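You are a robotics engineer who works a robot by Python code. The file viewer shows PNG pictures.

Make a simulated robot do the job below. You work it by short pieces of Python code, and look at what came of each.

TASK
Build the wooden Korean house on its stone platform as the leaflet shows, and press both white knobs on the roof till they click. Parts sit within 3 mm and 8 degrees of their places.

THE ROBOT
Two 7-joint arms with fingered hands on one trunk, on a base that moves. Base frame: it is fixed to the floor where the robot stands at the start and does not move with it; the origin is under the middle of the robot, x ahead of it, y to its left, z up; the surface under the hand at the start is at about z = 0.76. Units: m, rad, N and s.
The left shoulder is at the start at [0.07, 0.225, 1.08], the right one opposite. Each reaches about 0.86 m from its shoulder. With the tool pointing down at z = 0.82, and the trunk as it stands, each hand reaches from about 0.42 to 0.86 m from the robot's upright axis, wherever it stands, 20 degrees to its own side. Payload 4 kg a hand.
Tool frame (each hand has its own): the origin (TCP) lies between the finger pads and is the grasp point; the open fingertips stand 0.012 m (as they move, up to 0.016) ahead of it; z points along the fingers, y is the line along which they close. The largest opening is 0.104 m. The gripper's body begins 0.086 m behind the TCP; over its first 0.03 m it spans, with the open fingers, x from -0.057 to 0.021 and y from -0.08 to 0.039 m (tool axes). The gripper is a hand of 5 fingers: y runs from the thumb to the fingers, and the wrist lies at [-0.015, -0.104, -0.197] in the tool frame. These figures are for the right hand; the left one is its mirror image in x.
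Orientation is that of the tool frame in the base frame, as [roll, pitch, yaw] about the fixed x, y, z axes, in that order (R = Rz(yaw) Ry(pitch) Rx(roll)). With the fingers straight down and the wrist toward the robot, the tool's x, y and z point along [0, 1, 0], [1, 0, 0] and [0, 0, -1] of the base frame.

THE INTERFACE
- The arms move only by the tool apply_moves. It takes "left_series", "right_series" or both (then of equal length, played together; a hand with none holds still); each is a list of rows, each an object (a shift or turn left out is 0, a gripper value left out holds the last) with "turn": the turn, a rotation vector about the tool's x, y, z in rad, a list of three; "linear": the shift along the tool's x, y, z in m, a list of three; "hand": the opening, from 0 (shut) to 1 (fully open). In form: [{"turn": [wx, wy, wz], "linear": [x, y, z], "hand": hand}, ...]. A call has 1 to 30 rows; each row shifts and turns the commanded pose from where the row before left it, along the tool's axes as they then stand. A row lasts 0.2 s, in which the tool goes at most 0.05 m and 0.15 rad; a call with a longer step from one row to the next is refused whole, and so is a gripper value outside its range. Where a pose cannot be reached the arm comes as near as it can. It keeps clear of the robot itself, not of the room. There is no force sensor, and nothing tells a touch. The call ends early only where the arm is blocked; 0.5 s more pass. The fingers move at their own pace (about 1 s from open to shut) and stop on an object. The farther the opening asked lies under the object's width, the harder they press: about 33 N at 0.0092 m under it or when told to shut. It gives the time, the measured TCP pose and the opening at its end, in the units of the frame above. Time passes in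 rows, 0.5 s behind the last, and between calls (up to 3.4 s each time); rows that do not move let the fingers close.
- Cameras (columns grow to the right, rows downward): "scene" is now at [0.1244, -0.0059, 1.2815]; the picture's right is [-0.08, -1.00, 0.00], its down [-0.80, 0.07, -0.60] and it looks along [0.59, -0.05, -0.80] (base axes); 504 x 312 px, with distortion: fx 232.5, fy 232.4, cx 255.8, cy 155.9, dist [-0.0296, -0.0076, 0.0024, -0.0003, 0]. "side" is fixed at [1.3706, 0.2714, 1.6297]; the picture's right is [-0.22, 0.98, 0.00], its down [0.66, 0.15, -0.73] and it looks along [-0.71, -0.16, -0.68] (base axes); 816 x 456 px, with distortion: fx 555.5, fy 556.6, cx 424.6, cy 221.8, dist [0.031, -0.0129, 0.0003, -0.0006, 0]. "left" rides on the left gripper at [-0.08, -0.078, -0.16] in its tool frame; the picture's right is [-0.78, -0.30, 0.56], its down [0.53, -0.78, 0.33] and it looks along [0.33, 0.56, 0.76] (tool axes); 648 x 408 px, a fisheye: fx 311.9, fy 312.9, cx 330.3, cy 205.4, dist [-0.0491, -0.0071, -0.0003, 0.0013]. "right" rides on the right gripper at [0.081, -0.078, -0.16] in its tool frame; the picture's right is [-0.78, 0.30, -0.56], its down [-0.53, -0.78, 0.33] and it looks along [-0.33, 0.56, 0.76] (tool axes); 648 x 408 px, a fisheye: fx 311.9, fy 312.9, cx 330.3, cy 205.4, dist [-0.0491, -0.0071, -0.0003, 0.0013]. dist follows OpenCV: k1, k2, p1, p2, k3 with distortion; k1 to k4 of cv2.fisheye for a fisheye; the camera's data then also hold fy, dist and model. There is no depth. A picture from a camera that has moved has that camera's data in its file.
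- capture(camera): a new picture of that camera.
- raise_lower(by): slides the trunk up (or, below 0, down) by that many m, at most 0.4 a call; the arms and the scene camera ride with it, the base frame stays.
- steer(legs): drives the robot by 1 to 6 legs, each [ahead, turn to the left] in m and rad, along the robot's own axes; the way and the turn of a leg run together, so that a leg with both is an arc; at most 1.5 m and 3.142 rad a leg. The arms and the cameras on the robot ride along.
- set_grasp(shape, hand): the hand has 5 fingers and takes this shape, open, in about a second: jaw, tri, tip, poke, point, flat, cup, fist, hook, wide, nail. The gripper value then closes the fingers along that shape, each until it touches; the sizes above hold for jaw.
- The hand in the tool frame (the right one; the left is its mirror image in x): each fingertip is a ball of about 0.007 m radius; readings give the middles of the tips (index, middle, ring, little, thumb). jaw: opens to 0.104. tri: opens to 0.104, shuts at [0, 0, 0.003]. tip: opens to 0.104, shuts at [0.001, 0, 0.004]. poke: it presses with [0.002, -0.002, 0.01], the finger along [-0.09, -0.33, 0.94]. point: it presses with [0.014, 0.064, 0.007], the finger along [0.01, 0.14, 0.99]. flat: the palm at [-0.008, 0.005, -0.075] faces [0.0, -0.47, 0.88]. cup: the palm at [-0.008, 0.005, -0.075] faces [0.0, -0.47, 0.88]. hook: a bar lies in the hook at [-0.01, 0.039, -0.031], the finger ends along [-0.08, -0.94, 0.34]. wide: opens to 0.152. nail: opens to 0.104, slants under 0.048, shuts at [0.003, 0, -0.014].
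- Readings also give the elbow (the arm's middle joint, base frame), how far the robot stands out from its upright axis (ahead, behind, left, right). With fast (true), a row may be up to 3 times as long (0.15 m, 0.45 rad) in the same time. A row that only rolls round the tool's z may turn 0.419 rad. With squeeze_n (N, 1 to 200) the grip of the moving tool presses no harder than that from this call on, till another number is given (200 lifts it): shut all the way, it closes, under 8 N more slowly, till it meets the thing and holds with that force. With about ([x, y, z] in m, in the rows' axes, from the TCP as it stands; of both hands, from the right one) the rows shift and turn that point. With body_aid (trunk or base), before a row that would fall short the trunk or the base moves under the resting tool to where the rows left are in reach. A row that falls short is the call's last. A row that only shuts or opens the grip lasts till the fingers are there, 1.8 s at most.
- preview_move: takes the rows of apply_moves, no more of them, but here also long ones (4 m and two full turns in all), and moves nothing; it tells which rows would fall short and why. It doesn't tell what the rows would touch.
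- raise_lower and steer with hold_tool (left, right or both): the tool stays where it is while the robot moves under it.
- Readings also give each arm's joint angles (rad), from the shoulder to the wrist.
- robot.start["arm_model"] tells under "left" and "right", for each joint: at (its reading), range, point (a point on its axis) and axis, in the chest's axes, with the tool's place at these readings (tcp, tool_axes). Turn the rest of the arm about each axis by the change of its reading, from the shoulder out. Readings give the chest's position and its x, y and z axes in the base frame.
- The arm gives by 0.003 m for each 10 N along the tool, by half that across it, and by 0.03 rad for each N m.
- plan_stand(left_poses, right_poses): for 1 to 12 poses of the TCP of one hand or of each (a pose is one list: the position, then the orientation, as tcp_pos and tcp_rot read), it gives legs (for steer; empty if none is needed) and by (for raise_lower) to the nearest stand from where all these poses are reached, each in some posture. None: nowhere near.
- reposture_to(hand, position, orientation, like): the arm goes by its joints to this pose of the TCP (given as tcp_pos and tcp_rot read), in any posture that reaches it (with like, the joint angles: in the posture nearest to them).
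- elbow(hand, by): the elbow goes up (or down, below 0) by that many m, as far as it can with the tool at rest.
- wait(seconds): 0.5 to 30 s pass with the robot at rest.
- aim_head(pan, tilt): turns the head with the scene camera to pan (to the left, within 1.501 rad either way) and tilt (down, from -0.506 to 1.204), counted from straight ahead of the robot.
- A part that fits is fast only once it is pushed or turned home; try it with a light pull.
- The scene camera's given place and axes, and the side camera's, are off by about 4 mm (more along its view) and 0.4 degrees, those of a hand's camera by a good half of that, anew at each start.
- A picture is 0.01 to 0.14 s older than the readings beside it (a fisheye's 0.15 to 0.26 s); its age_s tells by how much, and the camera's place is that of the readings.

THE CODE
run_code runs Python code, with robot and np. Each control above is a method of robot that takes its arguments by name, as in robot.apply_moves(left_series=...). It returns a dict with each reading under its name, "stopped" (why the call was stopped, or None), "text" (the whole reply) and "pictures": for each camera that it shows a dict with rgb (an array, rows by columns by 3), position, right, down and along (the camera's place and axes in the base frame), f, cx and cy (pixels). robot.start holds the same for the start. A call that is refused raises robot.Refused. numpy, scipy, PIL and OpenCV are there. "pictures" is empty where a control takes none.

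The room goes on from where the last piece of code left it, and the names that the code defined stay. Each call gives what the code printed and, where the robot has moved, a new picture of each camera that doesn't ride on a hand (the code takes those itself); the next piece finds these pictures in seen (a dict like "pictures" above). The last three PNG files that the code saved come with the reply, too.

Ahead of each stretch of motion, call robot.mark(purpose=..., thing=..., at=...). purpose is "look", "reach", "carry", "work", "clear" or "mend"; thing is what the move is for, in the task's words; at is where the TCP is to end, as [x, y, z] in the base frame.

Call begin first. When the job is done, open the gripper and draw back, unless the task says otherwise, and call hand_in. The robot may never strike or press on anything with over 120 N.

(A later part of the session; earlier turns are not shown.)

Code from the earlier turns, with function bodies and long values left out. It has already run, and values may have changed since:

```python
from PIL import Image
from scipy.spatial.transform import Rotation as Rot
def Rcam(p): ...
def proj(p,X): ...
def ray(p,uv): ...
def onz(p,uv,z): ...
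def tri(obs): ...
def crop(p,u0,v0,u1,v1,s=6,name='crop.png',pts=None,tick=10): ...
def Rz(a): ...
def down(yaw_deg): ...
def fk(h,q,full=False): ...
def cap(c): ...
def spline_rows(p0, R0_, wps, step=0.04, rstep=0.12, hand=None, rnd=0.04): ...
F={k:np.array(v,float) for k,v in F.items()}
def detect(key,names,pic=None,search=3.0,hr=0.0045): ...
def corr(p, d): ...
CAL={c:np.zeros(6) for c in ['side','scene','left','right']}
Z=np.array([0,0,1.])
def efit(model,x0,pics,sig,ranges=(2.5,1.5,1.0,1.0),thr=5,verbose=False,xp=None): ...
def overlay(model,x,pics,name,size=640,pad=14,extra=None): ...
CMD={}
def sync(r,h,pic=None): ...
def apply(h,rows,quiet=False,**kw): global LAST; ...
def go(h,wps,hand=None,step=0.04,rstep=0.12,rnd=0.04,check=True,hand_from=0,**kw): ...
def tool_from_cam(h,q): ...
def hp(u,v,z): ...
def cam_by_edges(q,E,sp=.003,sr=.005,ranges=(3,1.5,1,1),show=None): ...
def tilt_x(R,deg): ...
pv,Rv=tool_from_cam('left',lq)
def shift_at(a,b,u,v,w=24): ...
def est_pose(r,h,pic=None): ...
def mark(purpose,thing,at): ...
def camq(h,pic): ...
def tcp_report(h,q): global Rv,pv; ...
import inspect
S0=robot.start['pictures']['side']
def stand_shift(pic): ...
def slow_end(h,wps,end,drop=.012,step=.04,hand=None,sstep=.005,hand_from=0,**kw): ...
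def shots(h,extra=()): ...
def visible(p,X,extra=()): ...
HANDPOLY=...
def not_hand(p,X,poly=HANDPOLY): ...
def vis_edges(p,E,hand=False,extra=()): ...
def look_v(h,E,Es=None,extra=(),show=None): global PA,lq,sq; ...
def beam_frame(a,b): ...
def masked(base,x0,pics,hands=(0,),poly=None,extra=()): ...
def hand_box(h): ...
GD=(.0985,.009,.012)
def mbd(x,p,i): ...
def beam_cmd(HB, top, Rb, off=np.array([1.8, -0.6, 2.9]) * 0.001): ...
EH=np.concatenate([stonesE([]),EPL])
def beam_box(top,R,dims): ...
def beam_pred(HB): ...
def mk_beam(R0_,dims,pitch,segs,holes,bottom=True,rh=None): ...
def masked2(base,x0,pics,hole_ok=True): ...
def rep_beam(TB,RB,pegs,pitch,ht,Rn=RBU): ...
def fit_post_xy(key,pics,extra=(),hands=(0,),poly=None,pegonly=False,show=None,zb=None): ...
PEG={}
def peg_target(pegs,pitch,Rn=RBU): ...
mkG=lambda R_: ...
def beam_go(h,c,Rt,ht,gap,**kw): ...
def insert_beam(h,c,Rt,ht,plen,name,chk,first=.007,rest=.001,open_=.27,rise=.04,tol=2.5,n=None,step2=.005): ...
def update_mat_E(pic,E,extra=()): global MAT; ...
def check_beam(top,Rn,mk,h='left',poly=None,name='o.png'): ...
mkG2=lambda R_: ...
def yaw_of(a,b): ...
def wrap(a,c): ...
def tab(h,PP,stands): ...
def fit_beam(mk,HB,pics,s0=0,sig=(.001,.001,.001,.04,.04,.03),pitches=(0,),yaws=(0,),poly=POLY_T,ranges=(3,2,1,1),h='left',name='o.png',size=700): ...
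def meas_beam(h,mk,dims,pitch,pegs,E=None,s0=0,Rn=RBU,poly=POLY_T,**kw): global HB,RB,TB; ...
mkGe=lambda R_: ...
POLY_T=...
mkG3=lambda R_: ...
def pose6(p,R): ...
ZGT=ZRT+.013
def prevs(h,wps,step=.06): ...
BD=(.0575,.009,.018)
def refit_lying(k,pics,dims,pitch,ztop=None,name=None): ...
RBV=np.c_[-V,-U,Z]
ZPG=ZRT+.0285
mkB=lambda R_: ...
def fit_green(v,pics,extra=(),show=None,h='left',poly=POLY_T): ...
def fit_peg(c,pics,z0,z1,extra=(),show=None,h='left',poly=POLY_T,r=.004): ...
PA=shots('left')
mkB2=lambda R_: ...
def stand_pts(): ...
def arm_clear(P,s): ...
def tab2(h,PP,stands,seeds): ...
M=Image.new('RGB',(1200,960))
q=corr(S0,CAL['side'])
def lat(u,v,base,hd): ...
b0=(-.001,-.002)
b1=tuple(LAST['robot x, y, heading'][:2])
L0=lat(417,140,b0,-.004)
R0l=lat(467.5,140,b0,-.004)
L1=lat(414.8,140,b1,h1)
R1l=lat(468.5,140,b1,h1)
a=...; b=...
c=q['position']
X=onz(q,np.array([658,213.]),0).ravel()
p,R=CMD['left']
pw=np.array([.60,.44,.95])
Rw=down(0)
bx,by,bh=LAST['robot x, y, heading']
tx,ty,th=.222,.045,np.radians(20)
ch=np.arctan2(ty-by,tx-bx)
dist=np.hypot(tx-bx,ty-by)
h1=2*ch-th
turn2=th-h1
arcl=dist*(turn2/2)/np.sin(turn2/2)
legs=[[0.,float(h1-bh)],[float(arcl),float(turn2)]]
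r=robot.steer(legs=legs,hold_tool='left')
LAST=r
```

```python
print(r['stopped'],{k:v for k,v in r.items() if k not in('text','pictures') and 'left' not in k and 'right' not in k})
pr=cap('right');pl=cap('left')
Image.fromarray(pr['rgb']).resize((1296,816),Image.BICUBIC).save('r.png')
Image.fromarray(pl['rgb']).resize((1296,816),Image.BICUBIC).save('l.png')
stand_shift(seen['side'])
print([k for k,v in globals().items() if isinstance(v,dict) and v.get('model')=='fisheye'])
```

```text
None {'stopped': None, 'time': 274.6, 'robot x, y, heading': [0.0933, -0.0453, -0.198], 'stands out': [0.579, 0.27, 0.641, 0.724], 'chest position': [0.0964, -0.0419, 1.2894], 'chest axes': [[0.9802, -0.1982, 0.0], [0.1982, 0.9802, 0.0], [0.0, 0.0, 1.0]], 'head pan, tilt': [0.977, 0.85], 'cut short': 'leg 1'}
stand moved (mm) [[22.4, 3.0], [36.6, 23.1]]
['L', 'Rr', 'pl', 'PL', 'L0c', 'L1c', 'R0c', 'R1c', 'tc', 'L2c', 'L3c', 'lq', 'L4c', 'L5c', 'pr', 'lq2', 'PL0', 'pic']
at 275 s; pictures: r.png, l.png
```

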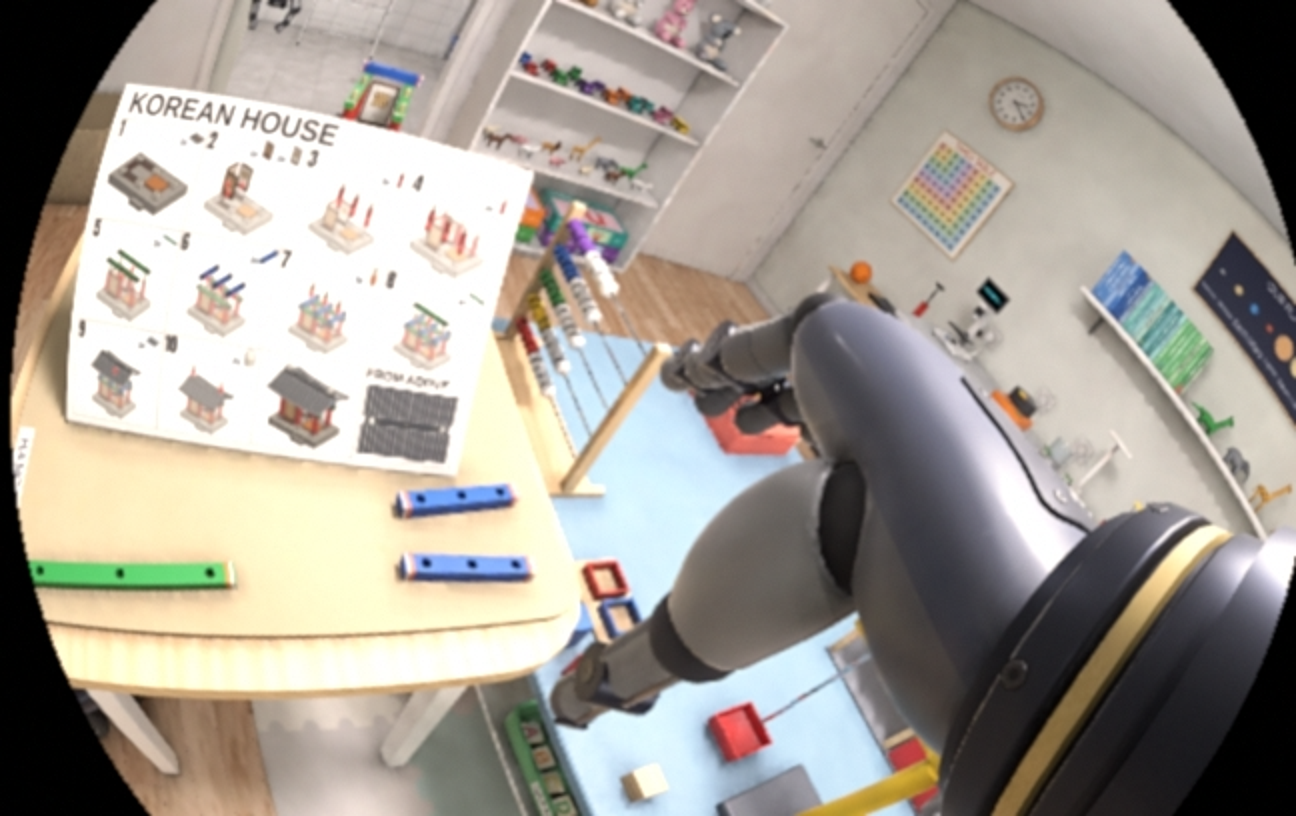

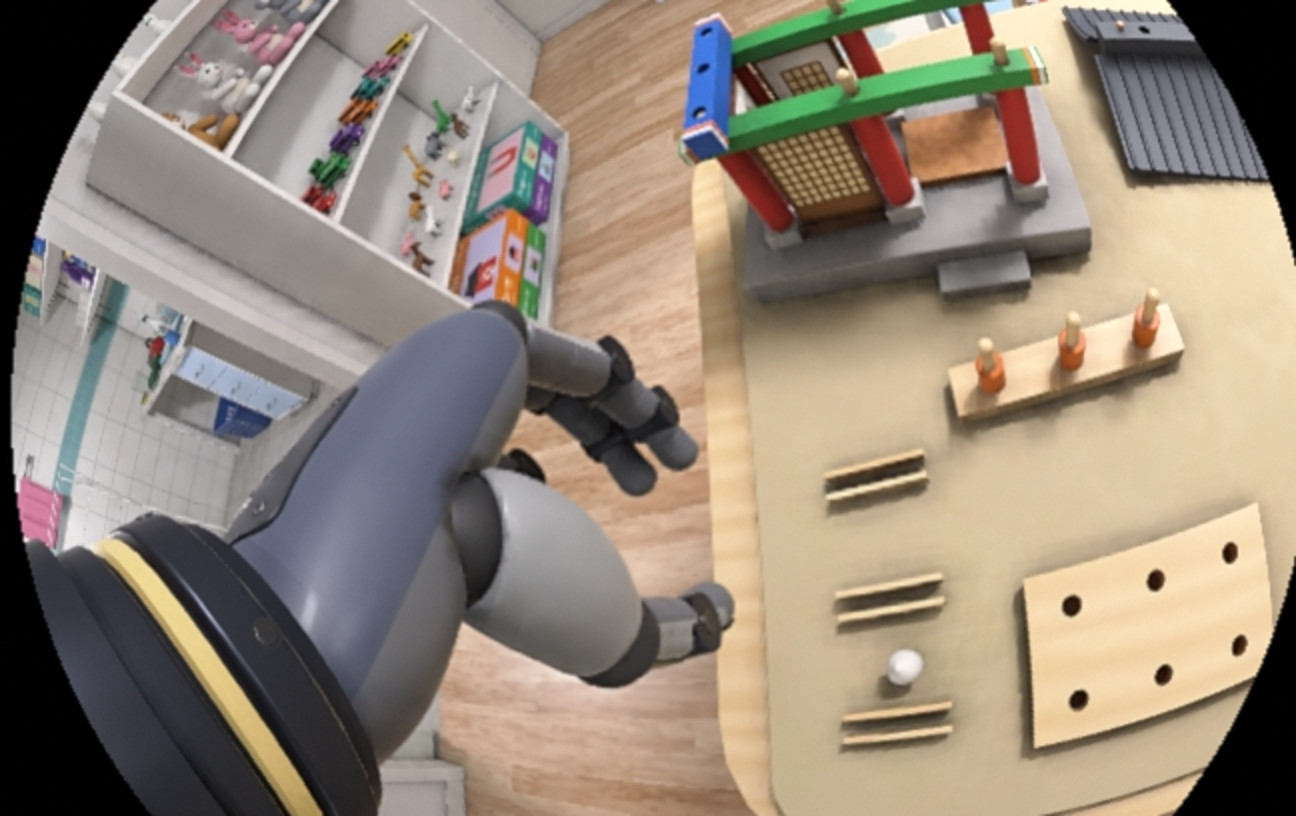

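```python
PRW=pr;rq=camq('right',pr)
ob=detect(None,['b2a','b2m','b2b','b1a','b1m','b1b'],pic=rq,search=6,hr=.004);print({k:(np.array(v)-proj(rq,F[k][None])[0]).round(1) for k,v in ob.items()})
sq0=camq('side',seen['side'])
def refit2(k,pics,segs,holes,dims,pitch,name=None,rh=None):
    R0b=beam_frame(k+'a',k+'b');base=mk_beam(R0b,dims,pitch,segs,holes,rh=rh);x0=np.r_[F[k+'m'],0,0,0]
    x=efit(base,x0,pics,[.004,.004,.0003,.001,.001,.05],ranges=(5,3,2,1,1));print(k,((x-x0)*1000).round(1),efit.rms)
    if name: overlay(base,x,pics,name,size=500,pad=20)
    R=Rot.from_rotvec(x[3:]).as_matrix()@R0b;F[k+'m']=x[:3];F[k+'a']=x[:3]-R[:,0]*pitch;F[k+'b']=x[:3]+R[:,0]*pitch
refit2('b1',[rq],[[(-.04,.04,10)]],[[-1,0,1]],BD,.0425,'o1.png',.0048);refit2('b2',[rq,sq0],[[(-.04,.04,10)]]*2,[[-1,0,1]]*2,BD,.0425,'o2.png',.0048);refit2('g3',[rq],[[(-.08,.08,14)]],[[-1,0,1]],GD,.085,'o3.png')
for k in('b1','b2','g3'): print(k,F[k+'m'].round(4),yaw_of(k+'a',k+'b'))
bx,by,bh=LAST['robot x, y, heading']
ch=np.arctan2(ty-by,tx-bx);dist=np.hypot(tx-bx,ty-by);h1=2*ch-th;turn2=th-h1;arcl=dist*(turn2/2)/np.sin(turn2/2)
legs=[[0.,float(h1-bh)],[float(arcl),float(turn2)]];print(legs)
r=robot.steer(legs=legs);LAST=r;print(r['text'])
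for h in('left','right'): sync(r,h)
```

```text
{'b2a': array([-0.4,  0.5]), 'b2m': array([-0.4,  0.7]), 'b2b': array([-0.4,  0.6]), 'b1a': array([-0.3,  0.4]), 'b1m': array([-0.1,  0.4]), 'b1b': array([-0.3,  0.3])}
b1 [ -0.7  -1.   -0.1   0.1   0.  -12.8] [(0.44, 64, 66)]
b2 [-0.7 -0.7 -0.6  0.1 -0.  -2.9] [(0.5, 64, 66), (0.2, 66, 66)]
g3 [  1.2   3.2  -0.1   0.1  -0.  -37.4] [(0.31, 78, 78)]
b1 [ 0.6476 -0.4433  0.7852] 76.79761672325682
b2 [ 0.616  -0.5103  0.7846] 67.3696461012817
g3 [ 0.3088 -0.4169  0.7791] 75.09988660592727
[[0.0, 1.072574603377532], [0.15904263196319948, -0.5255087529786662]]
time: 279.8
left_tcp_pos: [0.4039, 0.7298, 0.9521]
left_tcp_rot: [3.14, 0.006, 2.132]
left_opening: 0.0369
left_shape: tri
left_fingertips: [[-0.009, 0.0259, 0.004], [0.0091, 0.026, 0.0041], [0.0246, -0.0064, -0.0563], [0.0373, -0.0085, -0.062], [0.0001, -0.0271, 0.0032]]
left_joint angles: [-0.503, 0.948, 0.62, 1.775, 1.026, -1.049, 0.045]
left_elbow: [0.047, 0.5161, 1.1205]
right_tcp_pos: [0.8715, -0.2494, 1.1037]
right_tcp_rot: [2.753, -0.148, 2.822]
right_opening: 0.1034
right_shape: jaw
right_fingertips: [[0.0064, 0.058, 0.0031], [-0.011, 0.059, 0.0048], [-0.0275, 0.0584, 0.0003], [-0.0433, 0.0566, -0.0189], [-0.0006, -0.0591, 0.0025]]
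right_joint angles: [0.506, 1.232, -0.188, 1.124, 2.161, -1.466, -1.143]
right_elbow: [0.5439, -0.4017, 1.1993]
trunk travel left (down, up): [-0.785, 0.155]
robot x, y, heading: [0.2294, 0.0466, 0.354]
stands out: [0.578, 0.27, 0.641, 0.724]
chest position: [0.2254, 0.0505, 1.2897]
chest axes: [[0.9378, 0.3471, 0.0003], [-0.3471, 0.9378, -0.0001], [-0.0003, 0.0, 1.0]]
head pan, tilt: [0.977, 0.85]
at 280 s; pictures: scene, side, o1.png, o2.png, o3.png
```

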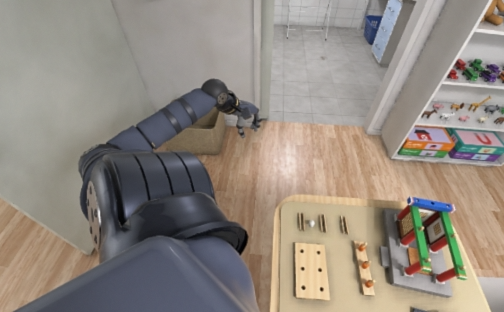

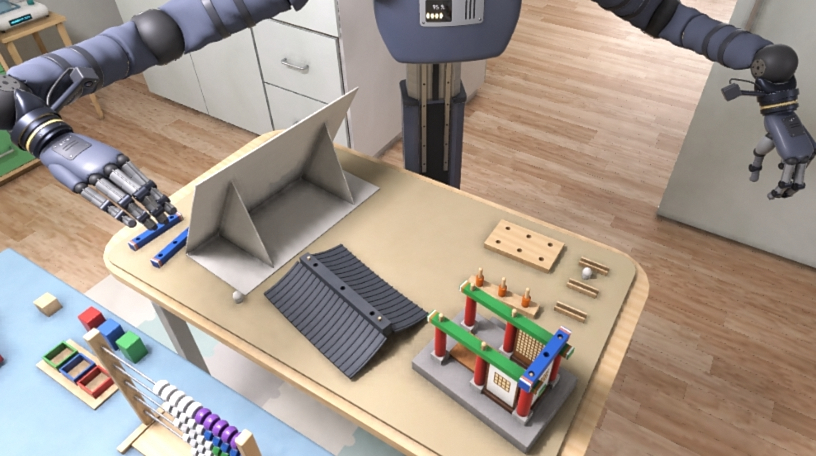

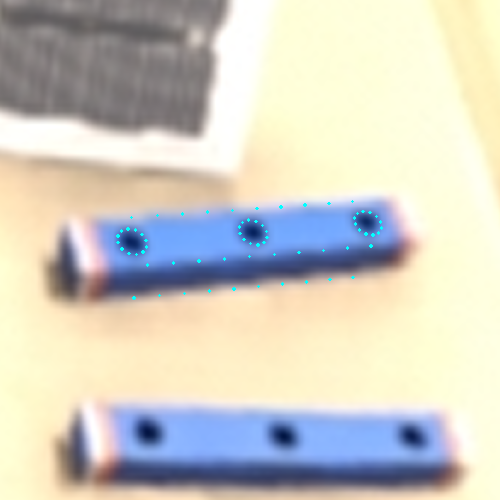

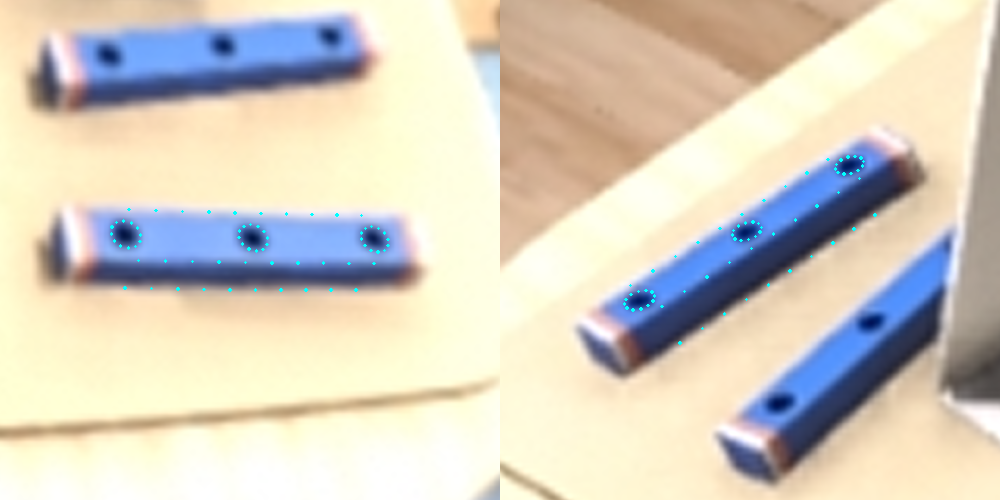

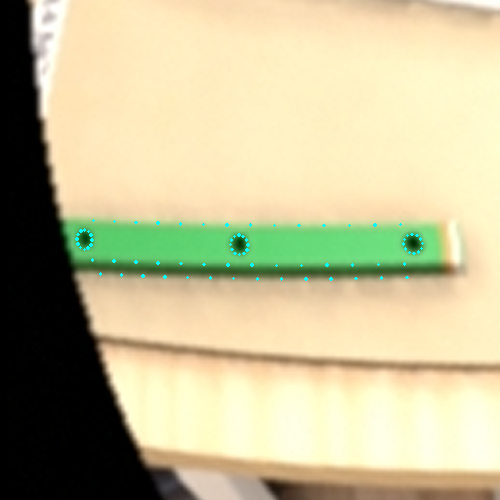

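```python
def swivel(h,q):
    P=fk(h,np.array(q),True)[2];s,e,w=P[1],P[3],P[5];a=(w-s)/np.linalg.norm(w-s);dn=-Z+a*a[2];dn/=np.linalg.norm(dn);v=e-s-a*((e-s)@a)
    out=np.cross(a,dn)*(1 if h=='left' else -1);return np.degrees(np.arctan2(v@out,v@dn)).round(0),np.linalg.norm(v).round(2),(w-s).round(2),(e-s).round(2)
for qq in([-0.48,0.02,1.06,2.22,0.47,-1.31,0],[0.46,0.75,0.46,1.13,0.29,-1.22,0.17],[0.26,0.92,0.16,1.06,1.15,-1.03,-0.58],[0.09,0.8,0.19,1.5,0.72,-1.08,0.08],[-0.88,0.07,0.95,2.14,0.69,-0.92,0.03],[0.76,0.68,0.27,0.7,-0.4,-1.72,1.65],[-0.22,0.76,0.48,1.67,0.96,-1.11,-0.26],[-0.62,0.36,0.77,1.67,1.1,-0.85,-0.71],[-1.09,-0.01,0.53,2.11,0.91,-0.49,-0.55],[-0.56,0.11,-0.93,1.99,-1.0,-1.22,1.15],[0.47,1.02,-0.22,1.12,0.32,-1.45,1.36],[-0.85,0.6,1.17,1.78,1.12,-1.1,-0.18]): print(swivel('left',qq))
print('right',swivel('right',LAST['right_joint angles']))
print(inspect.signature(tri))
s0=corr(S0,CAL['side']);r0=corr(PRW,CAL['right'])
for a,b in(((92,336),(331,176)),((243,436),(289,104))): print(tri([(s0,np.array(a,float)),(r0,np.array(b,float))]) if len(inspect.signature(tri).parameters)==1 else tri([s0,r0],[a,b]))
```

```text
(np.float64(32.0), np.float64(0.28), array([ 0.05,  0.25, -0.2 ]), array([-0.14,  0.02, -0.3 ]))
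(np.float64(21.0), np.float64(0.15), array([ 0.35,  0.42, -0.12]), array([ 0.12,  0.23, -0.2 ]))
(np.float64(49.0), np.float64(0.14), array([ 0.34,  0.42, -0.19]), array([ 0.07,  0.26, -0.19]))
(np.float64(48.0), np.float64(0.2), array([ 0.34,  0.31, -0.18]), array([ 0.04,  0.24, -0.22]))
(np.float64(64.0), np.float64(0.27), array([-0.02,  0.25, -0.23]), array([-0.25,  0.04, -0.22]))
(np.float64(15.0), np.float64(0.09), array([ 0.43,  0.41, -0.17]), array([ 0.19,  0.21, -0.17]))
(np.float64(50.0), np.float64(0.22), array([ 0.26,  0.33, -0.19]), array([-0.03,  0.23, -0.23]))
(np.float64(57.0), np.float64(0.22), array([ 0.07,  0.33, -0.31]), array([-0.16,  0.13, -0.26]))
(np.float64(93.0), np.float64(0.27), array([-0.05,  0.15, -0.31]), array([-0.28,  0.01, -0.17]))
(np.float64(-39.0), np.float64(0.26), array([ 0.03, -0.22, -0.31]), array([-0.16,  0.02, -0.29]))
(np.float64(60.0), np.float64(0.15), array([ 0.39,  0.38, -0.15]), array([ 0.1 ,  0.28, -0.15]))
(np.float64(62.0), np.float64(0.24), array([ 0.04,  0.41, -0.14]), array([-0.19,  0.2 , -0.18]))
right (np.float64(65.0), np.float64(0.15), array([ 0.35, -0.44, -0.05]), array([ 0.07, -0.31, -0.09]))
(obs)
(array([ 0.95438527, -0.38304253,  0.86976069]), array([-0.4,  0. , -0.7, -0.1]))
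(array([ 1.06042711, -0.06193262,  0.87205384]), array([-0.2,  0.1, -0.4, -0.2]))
at 280 s; pictures: none, as the robot has not moved
```

```python
yb=yaw_of('b2a','b2b');Rg=tilt_x(down(yb),-3)
pg=np.r_[F['b2m'][:2],.7875]
mark('reach','blue cross beam, middle',pg)
r=robot.set_grasp(shape='tri',hand='right');LAST=r;sync(r,'right');print(r['right_fingertips'])
p,R=CMD['right']
r=slow_end('right',[(np.array([.75,-.45,1.05]),Rg),(np.r_[pg[:2]+[.01,-.005],.88],Rg)],(pg+Z*.012,Rg),drop=.015,hand=.36)
print(r['right_elbow'],r['right_fingertips'])
PA=shots('right');lq=camq('right',PA['right']);sq=camq('side',PA['side']);tcp_report('right',lq)
Image.fromarray(PA['right']['rgb']).resize((1296,816),Image.BICUBIC).save('l.png')
```

```text
[[0.0076, 0.0581, 0.0029], [-0.0091, 0.0586, 0.0042], [-0.0246, -0.0071, -0.0519], [-0.0364, -0.0085, -0.0552], [-0.0006, -0.0591, 0.0025]]
t 284.7 cmd [ 0.616  -0.5103  0.7995] dev(mm) [-0.8  0.4  1. ] rot(mrad) [ 4.  1. -1.] open 0.0390 stopped None q [-0.41, 0.87, 0.74, 0.74, 1.62, -1.56, -2.06]
[0.3963, -0.4039, 1.0999] [[0.0086, 0.026, 0.004], [-0.0085, 0.0248, 0.0025], [-0.0243, -0.0071, -0.0547], [-0.0354, -0.008, -0.062], [0.0006, -0.0267, 0.0032]]
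tcp [ 0.6148 -0.5105  0.801 ] minus cmd (mm) [-1.2 -0.1  1.5] [ 2.1  3.2 -0.8]
at 285 s; pictures: scene, side, l.png
```

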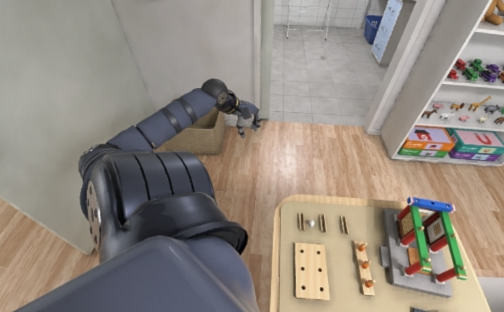

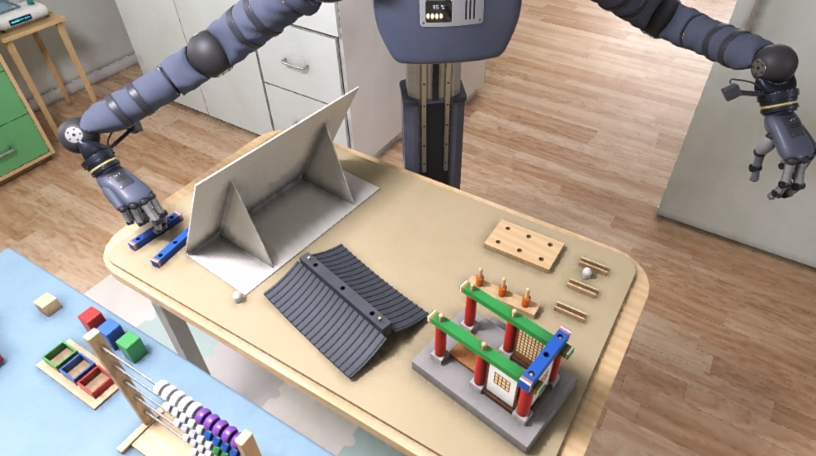

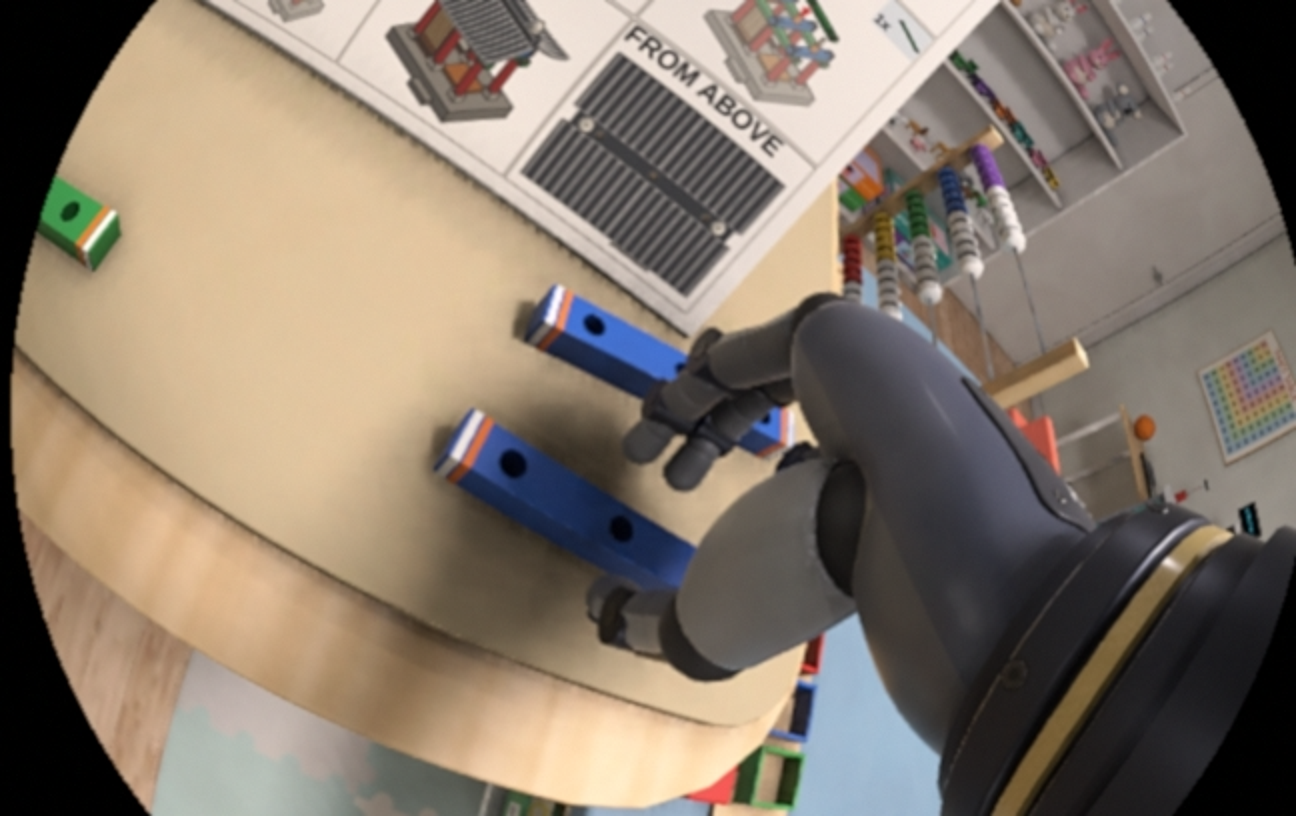

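```python
def mirror(P): Q=P.copy();Q[:,0]=660.6-Q[:,0]+1.5;Q[:,1]-=3.5;Q[Q[:,1]>400,1]=408;return Q.astype(np.float32)
POLY={'left':POLY_T,'right':mirror(POLY_T)};POLYO={'left':HANDPOLY,'right':mirror(HANDPOLY)}
def cam_r(h,pic,E,spz=.0007,extra=(),dz=0,show=None,sxy=.001,sr=.002,ranges=(2.5,1.5,1,1)):
    q=dict(camq(h,pic));pt,_=tool_from_cam(h,q);pe=est_pose(LAST,h)[0]+Z*dz;q['position']=q['position']+(pe-pt);pt=pe
    c=q['position'];E=E[visible(q,E[:,:3],extra)&not_hand(q,E[:,:3],POLYO[h])]
    uv=proj(q,E[:,:3]);E=E[(uv[:,0]>5)&(uv[:,0]<643)&(uv[:,1]>3)&(uv[:,1]<404)&(np.hypot(uv[:,0]-330,uv[:,1]-205)<315)]
    def m2(x,p,i):
        R=Rot.from_rotvec(x[3:]).as_matrix();return np.c_[(E[:,:3]-pt)@R.T+pt+x[:3],E[:,3:]@R.T]
    x=efit(m2,np.zeros(6),[q],[sxy,sxy,spz]+[sr]*3,ranges=ranges,thr=8)
    if show: overlay(m2,x,[q],show,size=900)
    R=Rot.from_rotvec(x[3:]).as_matrix();q2=dict(q);q2['position']=R.T@(c-pt-x[:3])+pt;q2['right'],q2['down'],q2['along']=Rcam(q)@R
    print(h,'tcp shift',(-x[:3]*1000).round(1),'turn',(-x[3:]*1000).round(1),efit.rms);return q2
def lying_HB(k):
    Rb=beam_frame(k+'a',k+'b');Rb=Rb if Rb[:,0]@Rv[:,0]>0 else Rb@np.diag([-1,-1,1]);return (Rv.T@(F[k+'m']-pv),Rv.T@Rb)
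mkBr=lambda R_: mk_beam(R_,BD,.0425,[[(.0,.044,10)],[(-.044,-.02,5),(.02,.044,5)]],[[0,1],[-1]],rh=.0048)
HB=lying_HB('b2')
TB,RB=fit_beam(mkBr,HB,[lq],sig=(.003,.003,.0005,.003,.003,.03),ranges=(5,3,2,1,1),poly=POLY['right']);inT=Rv.T@(TB-pv);print('in tool',(inT*1000).round(1),np.degrees(Rot.from_matrix(Rv.T@RB@np.diag([1,-1,-1])).as_rotvec()).round(2))
assert np.abs(inT[:2]).max()<.005
p,R=CMD['right'];pe_=est_pose(LAST,'right')[0];d=np.r_[(TB-pv)[:2],.7875-pe_[2]];p1=p+d
r=apply('right',spline_rows(p,R,[(p1,R)],step=.005,rnd=0)+[{'hand':.27},{'hand':0.}],squeeze_n=16);t=np.array(r['right_fingertips']);print(t)
yc=((t[0,1]+t[1,1])/2+t[4,1])/2;assert (t[0,1]+t[1,1])/2-t[4,1]>.022
HB=(np.array([0,yc,est_pose(r,'right')[0][2]-.7852]),Rv.T@RB);print(HB[0])
mark('carry','blue cross beam, middle',beam_cmd(HB,hp(0,0,ZGT+.018),RBV,off=np.zeros(3))[0])
r=go('right',[(p1+Z*.04,R),(np.array([.69,-.49,.98]),R),(np.array([.80,-.33,1.07]),R)],step=.045);print(r['right_elbow'],swivel('right',r['right_joint angles']))
```

```text
beam fit [ 0.5 -0.4 -0.4] [-0.04 -0.   -0.52] [(0.32, 47, 51)] sd [0.2 0.2 0.4 2.9 3.  3.8]
in tool [-1.7 -0.5 16.7] [ 3.   -0.22  0.46]
t 287.3 cmd [ 0.6177 -0.5106  0.7865] dev(mm) [-0.7  0.1  2.1] rot(mrad) [-0. -1.  0.] open 0.0119 stopped None q [-0.36, 0.88, 0.71, 0.66, 1.6, -1.56, -2.11]
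[[ 0.0088  0.013   0.0044]
 [-0.0082  0.0137  0.0043]
 [-0.0244 -0.0066 -0.0562]
 [-0.0369 -0.0079 -0.0619]
 [-0.0003 -0.0169  0.0026]]
[ 0.         -0.001775    0.00336962]
t 290.0 cmd [ 0.8  -0.33  1.07] dev(mm) [-0.2  0.3  2.9] rot(mrad) [-3. -1. -2.] open 0.0140 stopped None q [-0.35, 1.3, 0.6, 1.44, 1.9, -1.43, -1.09]
[0.471, -0.4438, 1.2115] (np.float64(71.0), np.float64(0.2), array([ 0.28, -0.42, -0.02]), array([-0.01, -0.32, -0.08]))
at 290 s; pictures: scene, side, o.png
```

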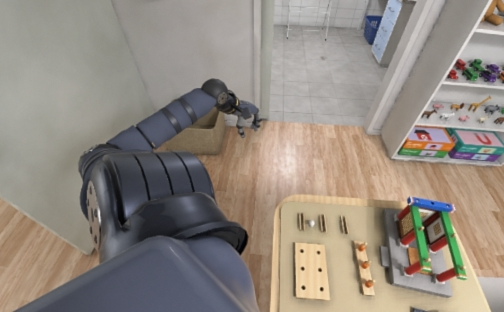

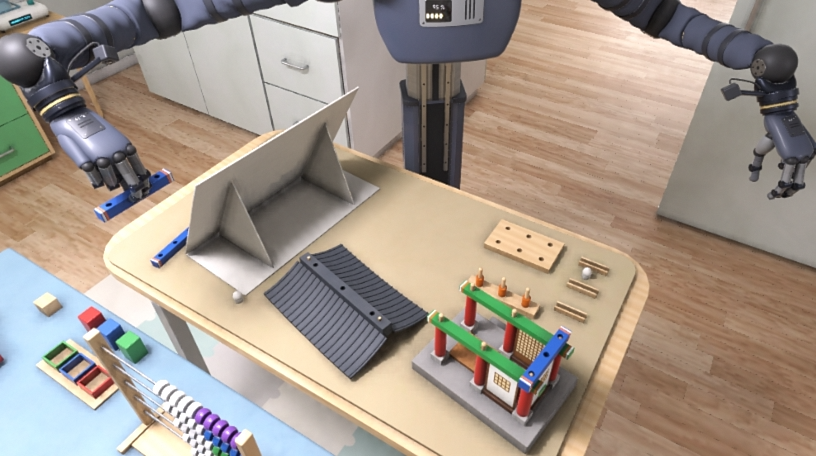

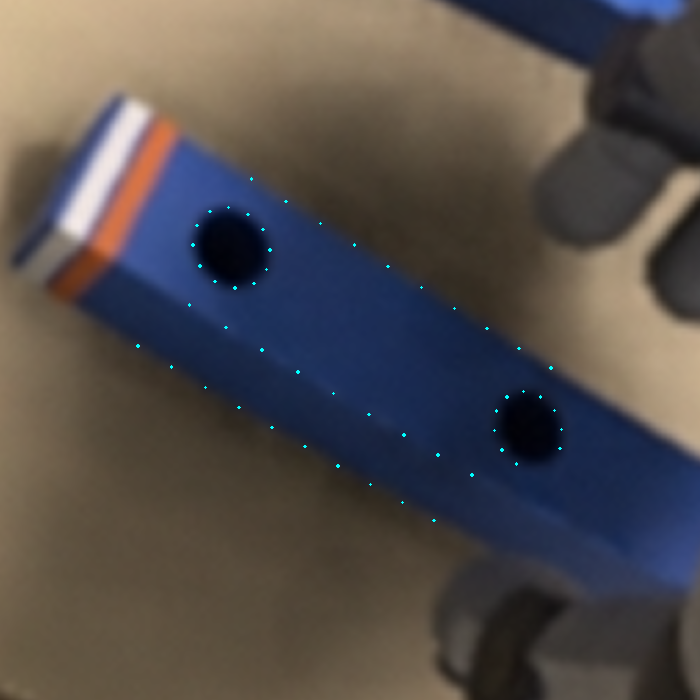

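```python
SIDE_F=cap('side');update_mat_E(SIDE_F,EH);sq=cam_by_edges(camq('side',SIDE_F),vis_edges(camq('side',SIDE_F),EH),sp=.001,sr=.0005)
for k in('st_bm','st_fm','st_br','st_fr'):
    print(k,end=' ');PEG[k]=fit_peg(F[k],[sq],ZGT,ZPG,h='right')
SQF=sq
pe,Re=beam_cmd(HB,hp(0,0,ZPG+.018+.016),RBV,off=np.array([0,0,.002]))
r=slow_end('right',[(np.array([.81,-.05,1.06]),Re),(pe+np.array([-.005,-.04,.035]),Re)],(pe,Re),drop=.012,step=.045)
print(r['right_elbow'],swivel('right',r['right_joint angles']),r['right_fingertips'])
pg_,Rg_=est_pose(LAST,'right')
look_v('right',EH,extra=beam_box(pg_+Rg_@HB[0],Rg_@HB[1],BD),show='cam.png')
Image.fromarray(PA['right']['rgb']).resize((1296,816),Image.BICUBIC).save('l.png')
crop(PA['side'],400,230,640,450,s=4,name='s.png')
```

```text
mat [5.2 1.1 3.7] [(0.1, 98, 107)]
st_bm peg off U,V 0.5 -0.45 [(0.11, 12, 15)] [0.34 0.18]
st_fm peg off U,V 0.74 0.03 [(0.17, 12, 15)] [0.36 0.2 ]
st_br peg off U,V 0.22 -0.38 [(0.1, 13, 15)] [0.35 0.19]
st_fr peg off U,V 0.21 -0.49 [(0.1, 15, 15)] [0.39 0.19]
t 294.2 cmd [0.8191 0.2697 0.9504] dev(mm) [ 0.4 -0.   1.2] rot(mrad) [-2. -3. -4.] open 0.0145 stopped None q [0.88, 0.23, -0.88, 1.31, 0.77, -1.08, 0.01]
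[0.632, -0.1039, 1.0929] (np.float64(46.0), np.float64(0.18), array([ 0.49,  0.14, -0.15]), array([ 0.26, -0.06, -0.2 ])) [[0.0078, 0.0131, 0.0037], [-0.0081, 0.0123, 0.0025], [-0.0247, -0.0041, -0.0654], [-0.0365, -0.0053, -0.0716], [-0.0004, -0.014, 0.0019]]
right tcp shift [ 0.7  1.9 -1.3] turn [ 1.9 -0.6 -0.8] [(0.19, 67, 72)]
side cam shift [-0. -0. -0.] turn [-0.   0.  -0.1] [(0.1, 68, 80)]
tcp [0.8202 0.2715 0.9503] minus cmd (mm) [ 1.1  1.9 -0.1] [-0.2 -1.7 -3.3]
at 294 s; pictures: scene, side, cam.png, l.png, s.png
```

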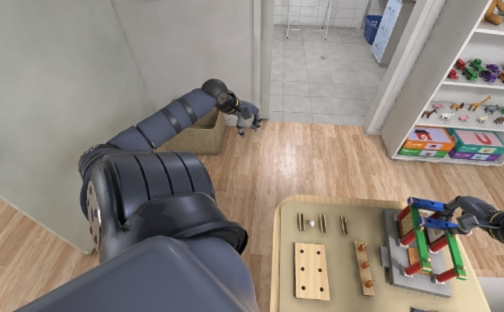

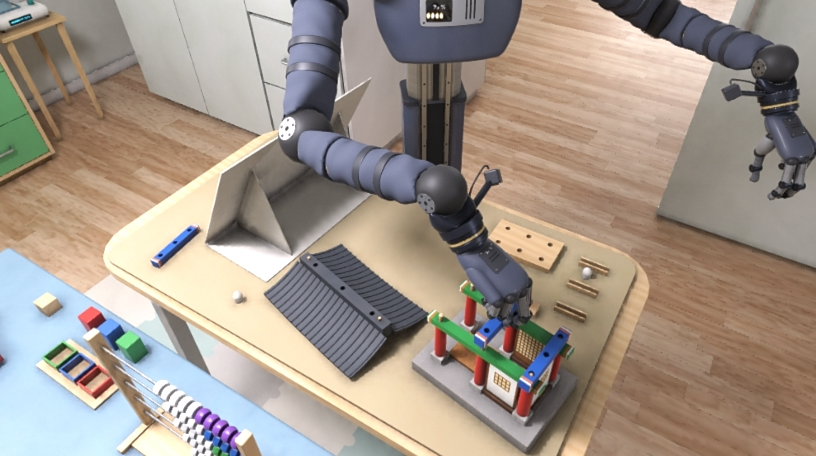

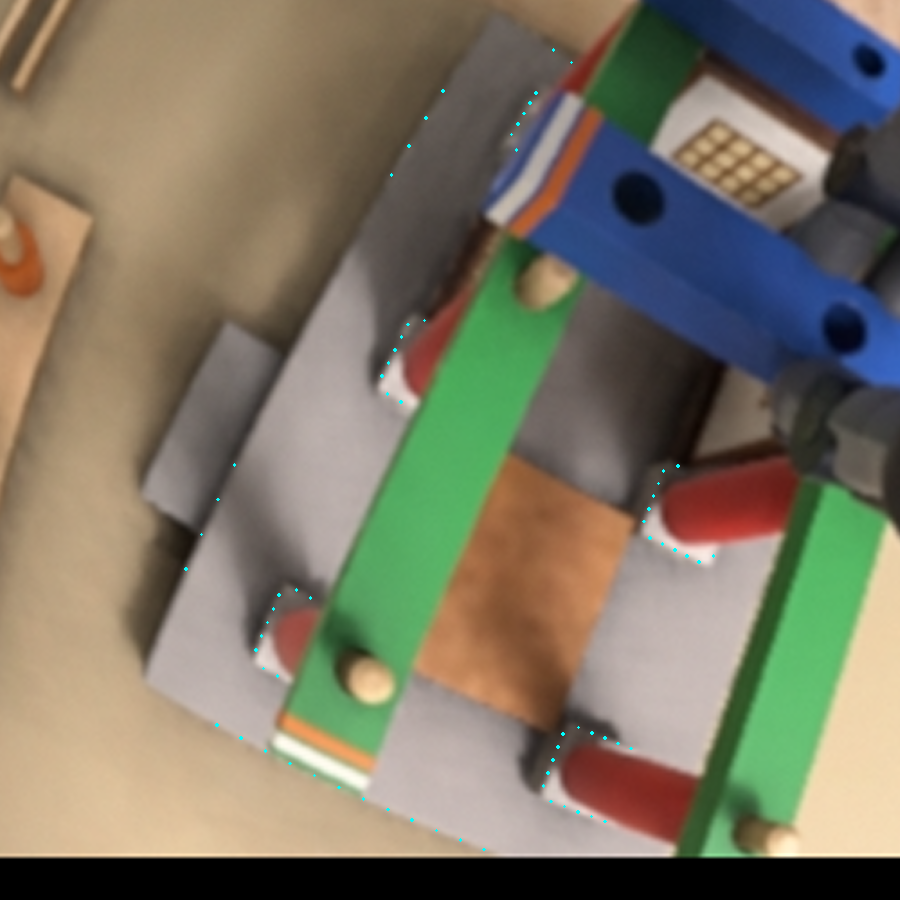

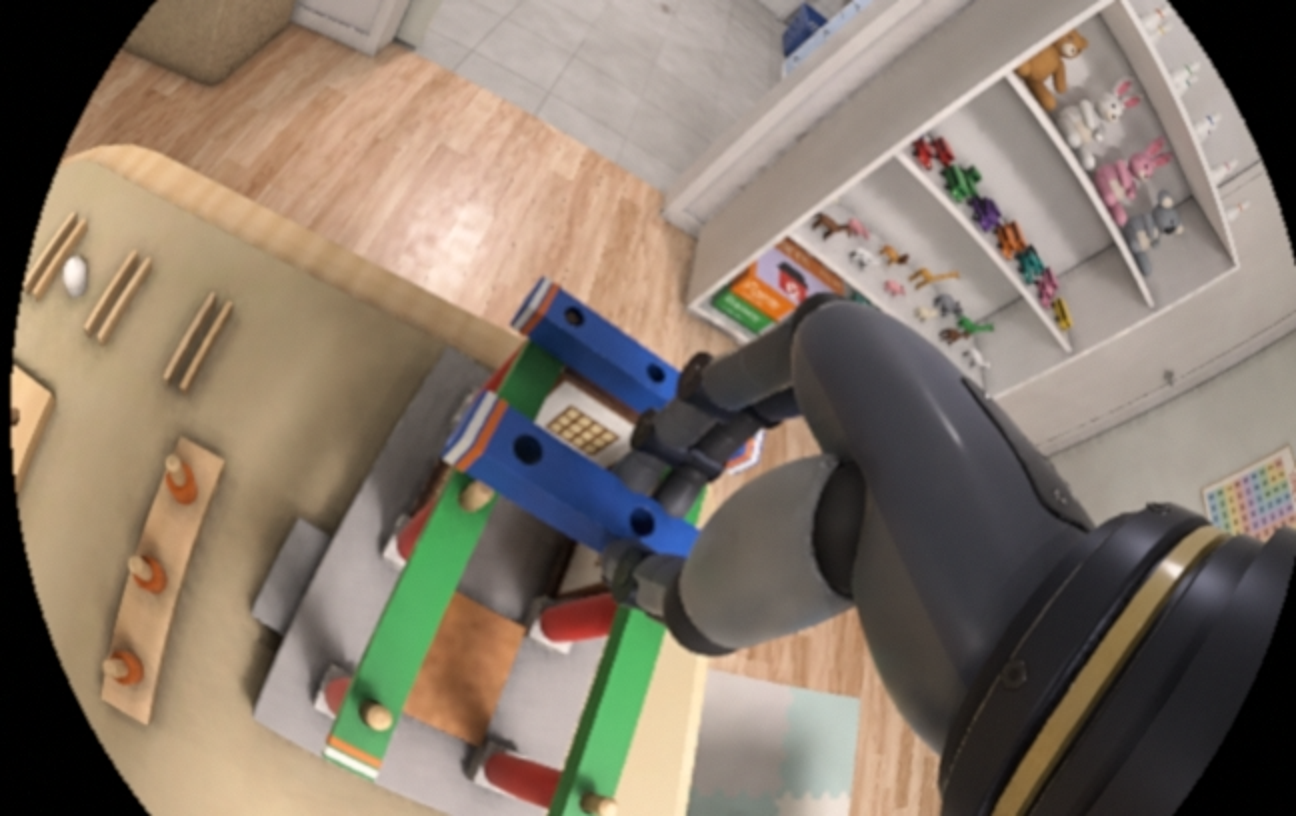

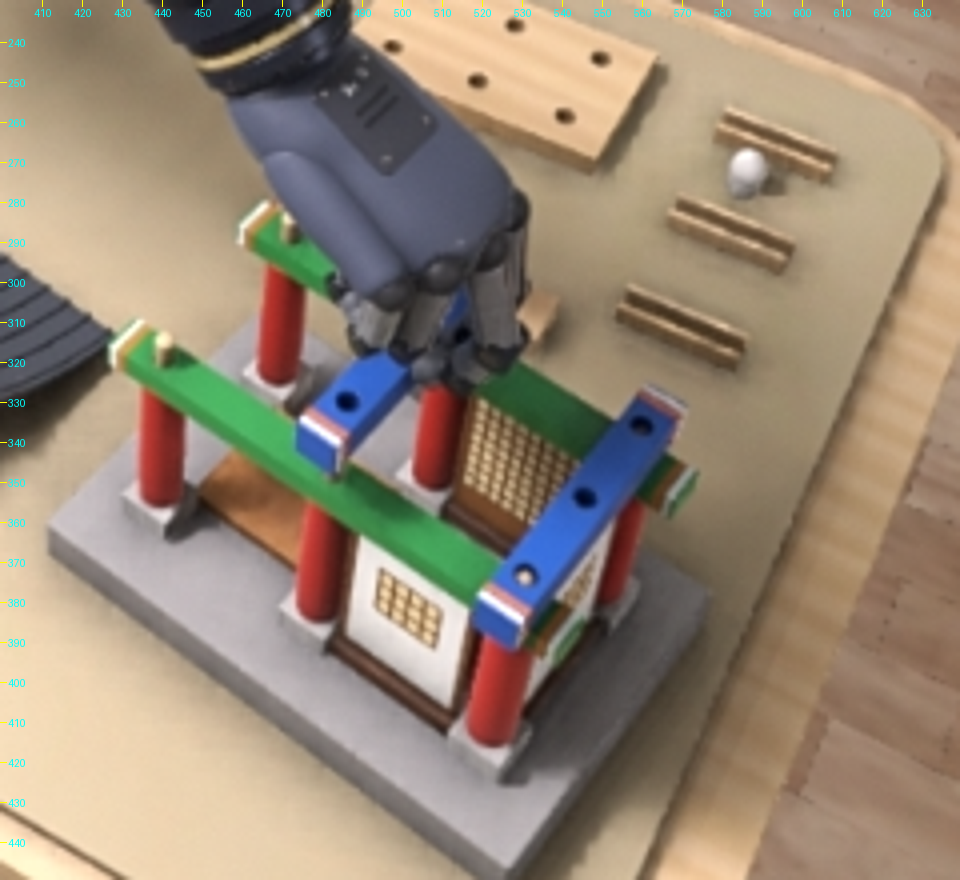

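```python
a=crop(S0,170,60,400,310,s=4,name=None,tick=20);b=crop(PA['side'],170,60,400,310,s=4,name=None,tick=20)
M=Image.new('RGB',(1840,1000));M.paste(a,(0,0));M.paste(b,(920,0));M.save('o.png')
print('roof',shift_at(SIDE_F['rgb'],PA['side']['rgb'],342,287,14),shift_at(SIDE_F['rgb'],PA['side']['rgb'],300,310,14),'knob',shift_at(SIDE_F['rgb'],PA['side']['rgb'],237,297,7))
```

```text
roof ([-0.009999999776482582, -0.0], 0.996) ([0.019999999552965164, -0.019999999552965164], 0.984) knob ([-0.07000000029802322, 0.05999999865889549], 0.895)
at 294 s; pictures: o.png
```

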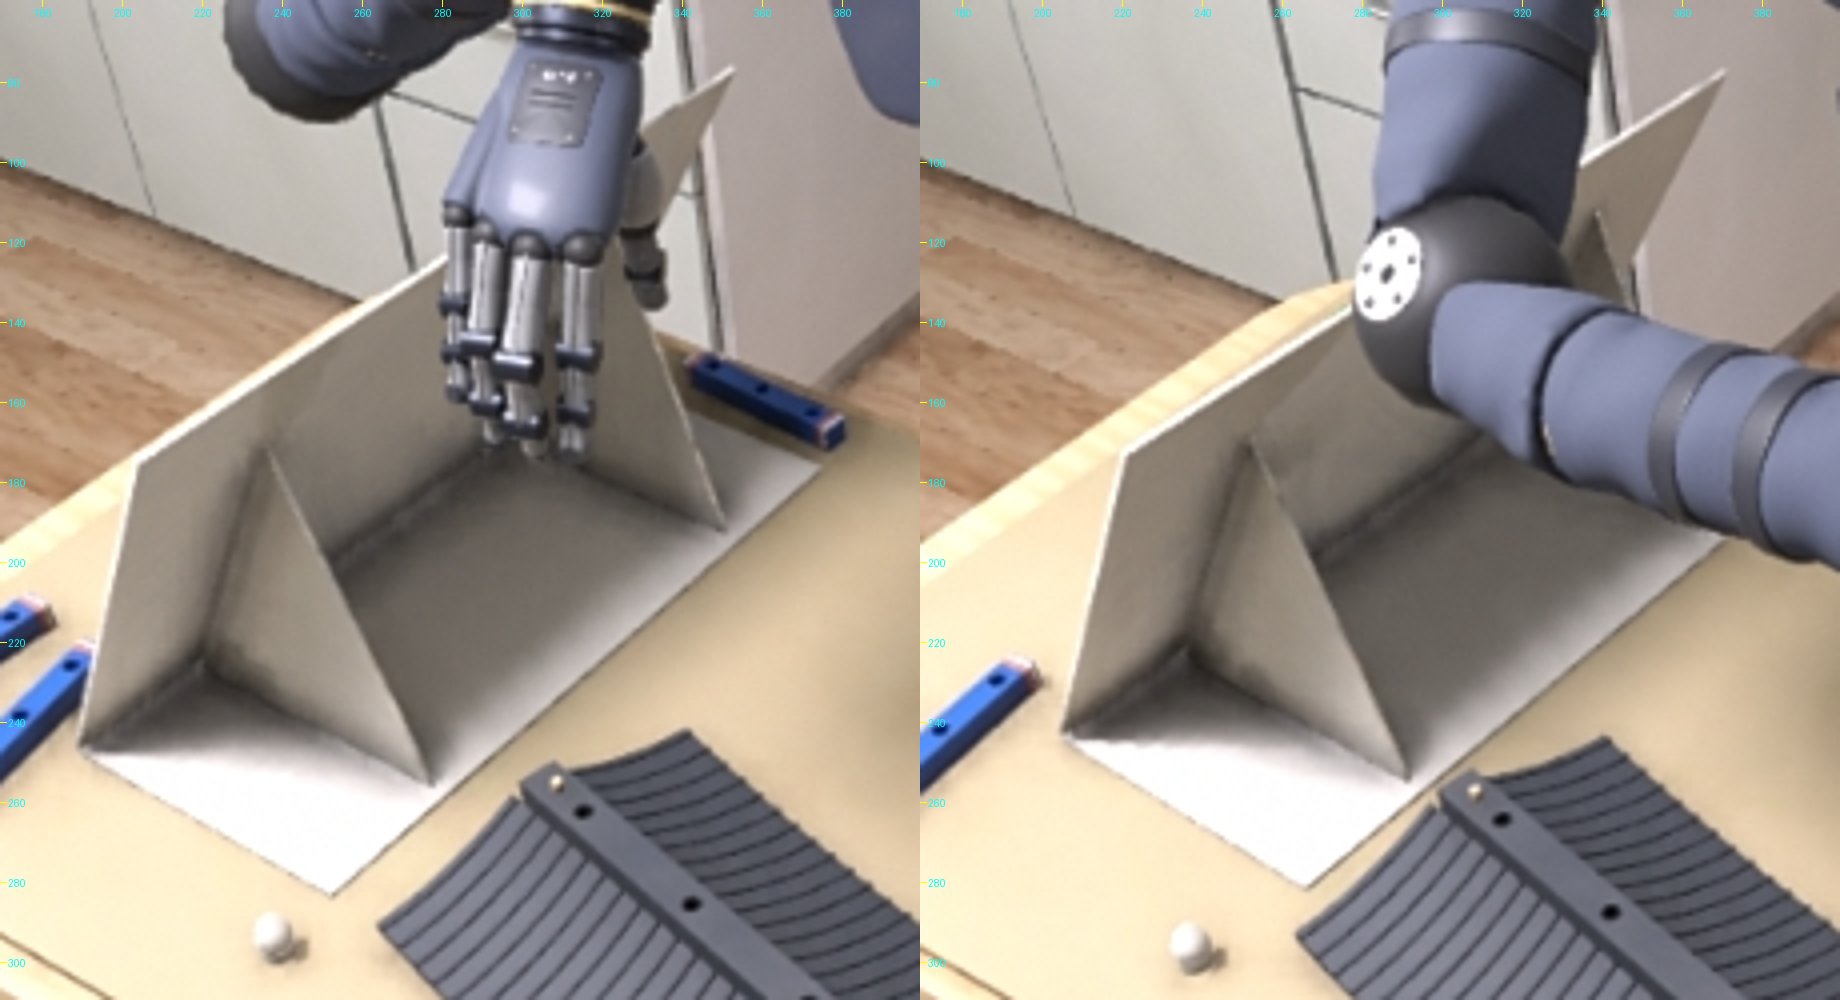

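```python
q=corr(S0,CAL['side'])
ref={'far base':((252.5,282.5),(266.5,280.5),.768),'far foot':((189.5,246),(205,243),.768),'far top':((203.5,175),(220.5,172.5),1.027),'near top':((352.5,76),(370.5,77),1.027)}
for n,(a,b,z) in ref.items():
    A=onz(q,np.array(a),z).ravel();B=onz(q,np.array(b),z).ravel();print(n,A.round(3),B.round(3),((B-A)*1000).round(0))
print(LAST['chest position'])
```

```text
far base [ 0.713 -0.237  0.768] [ 0.702 -0.212  0.768] [-11.  26.  -0.]
far foot [ 0.645 -0.418  0.768] [ 0.63  -0.389  0.768] [-16.  28.   0.]
far top [ 0.698 -0.279  1.027] [ 0.685 -0.253  1.027] [-13.  26.   0.]
near top [ 0.297 -0.135  1.027] [ 0.293 -0.094  1.027] [-5. 41.  0.]
[0.2257, 0.0501, 1.2897]
at 294 s; pictures: none, as the robot has not moved
```

```python
SREF2=PA['side']
STC={'far base':((266.5,280.5),(252.5,282.5)),'far foot':((206,242),(190.5,245)),'near top':((367,81),(349,80))}
def stand_shift(pic):
    q=corr(S0,CAL['side']);o={}
    for n,(a,b) in STC.items():
        z=1.027 if 'top' in n else .768
        s=shift_at(SREF2['rgb'],pic['rgb'],int(a[0]),int(a[1])-(4 if n=='far base' else 0),10)
        if s is None or s[1]<.85: o[n]=None;continue
        o[n]=((onz(q,np.array(a)+s[0],z)-onz(q,np.array(b),z)).ravel()[:2]*1000).round(0).tolist()
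    print('stand from start (mm)',o)
stand_shift(PA['side'])
mkBr=lambda R_: mk_beam(R_,BD,.0425,[[(.012,.044,8)],[(-.044,-.022,5)]],[[0,1],[-1]],rh=.0047)
TB,RB=fit_beam(mkBr,HB,[lq,sq],sig=(.0015,.0015,.001,.04,.03,.03),ranges=(4,3,2,1,1),poly=POLY['right']);HB=(Rv.T@(TB-pv),Rv.T@RB)
bb=beam_box(TB,RB,BD)
for k in('st_fm','st_fr','st_br'):
    print(k,end=' ');fit_peg(F[k],[lq],ZGT,ZPG,bb,h='right',poly=POLY['right'],show='p_%s.png'%k if k=='st_fm' else None)
pegsM=[PEG['st_bm'],None,PEG['st_fm']]
rep_beam(TB,RB,pegsM,.0425,.018,RBV)
```

```text
stand from start (mm) {'far base': [-11.0, 26.0], 'far foot': [-16.0, 28.0], 'near top': [-5.0, 40.0]}
beam fit [1.4 0.4 1. ] [ 0.82  1.64 -1.05] [(0.19, 43, 48), (0.19, 25, 27)] sd [0.2 0.1 0.3 9.5 8.1 5.5]
st_fm peg off U,V -0.71 0.26 [(0.2, 14, 14)] [0.16 0.13]
st_fr peg off U,V -0.86 -0.75 [(0.2, 12, 15)] [0.16 0.12]
st_br peg off U,V -0.45 -0.63 [(0.17, 10, 15)] [0.16 0.13]
hole -1 off U,V (mm) 1.48 2.14 above peg top 16.2
hole 1 off U,V (mm) 3.14 1.74 above peg top 13.7
roll,pitch,yaw deg [ 0.78  1.73 -1.24]
at 294 s; pictures: o.png, p_st_fm.png
```

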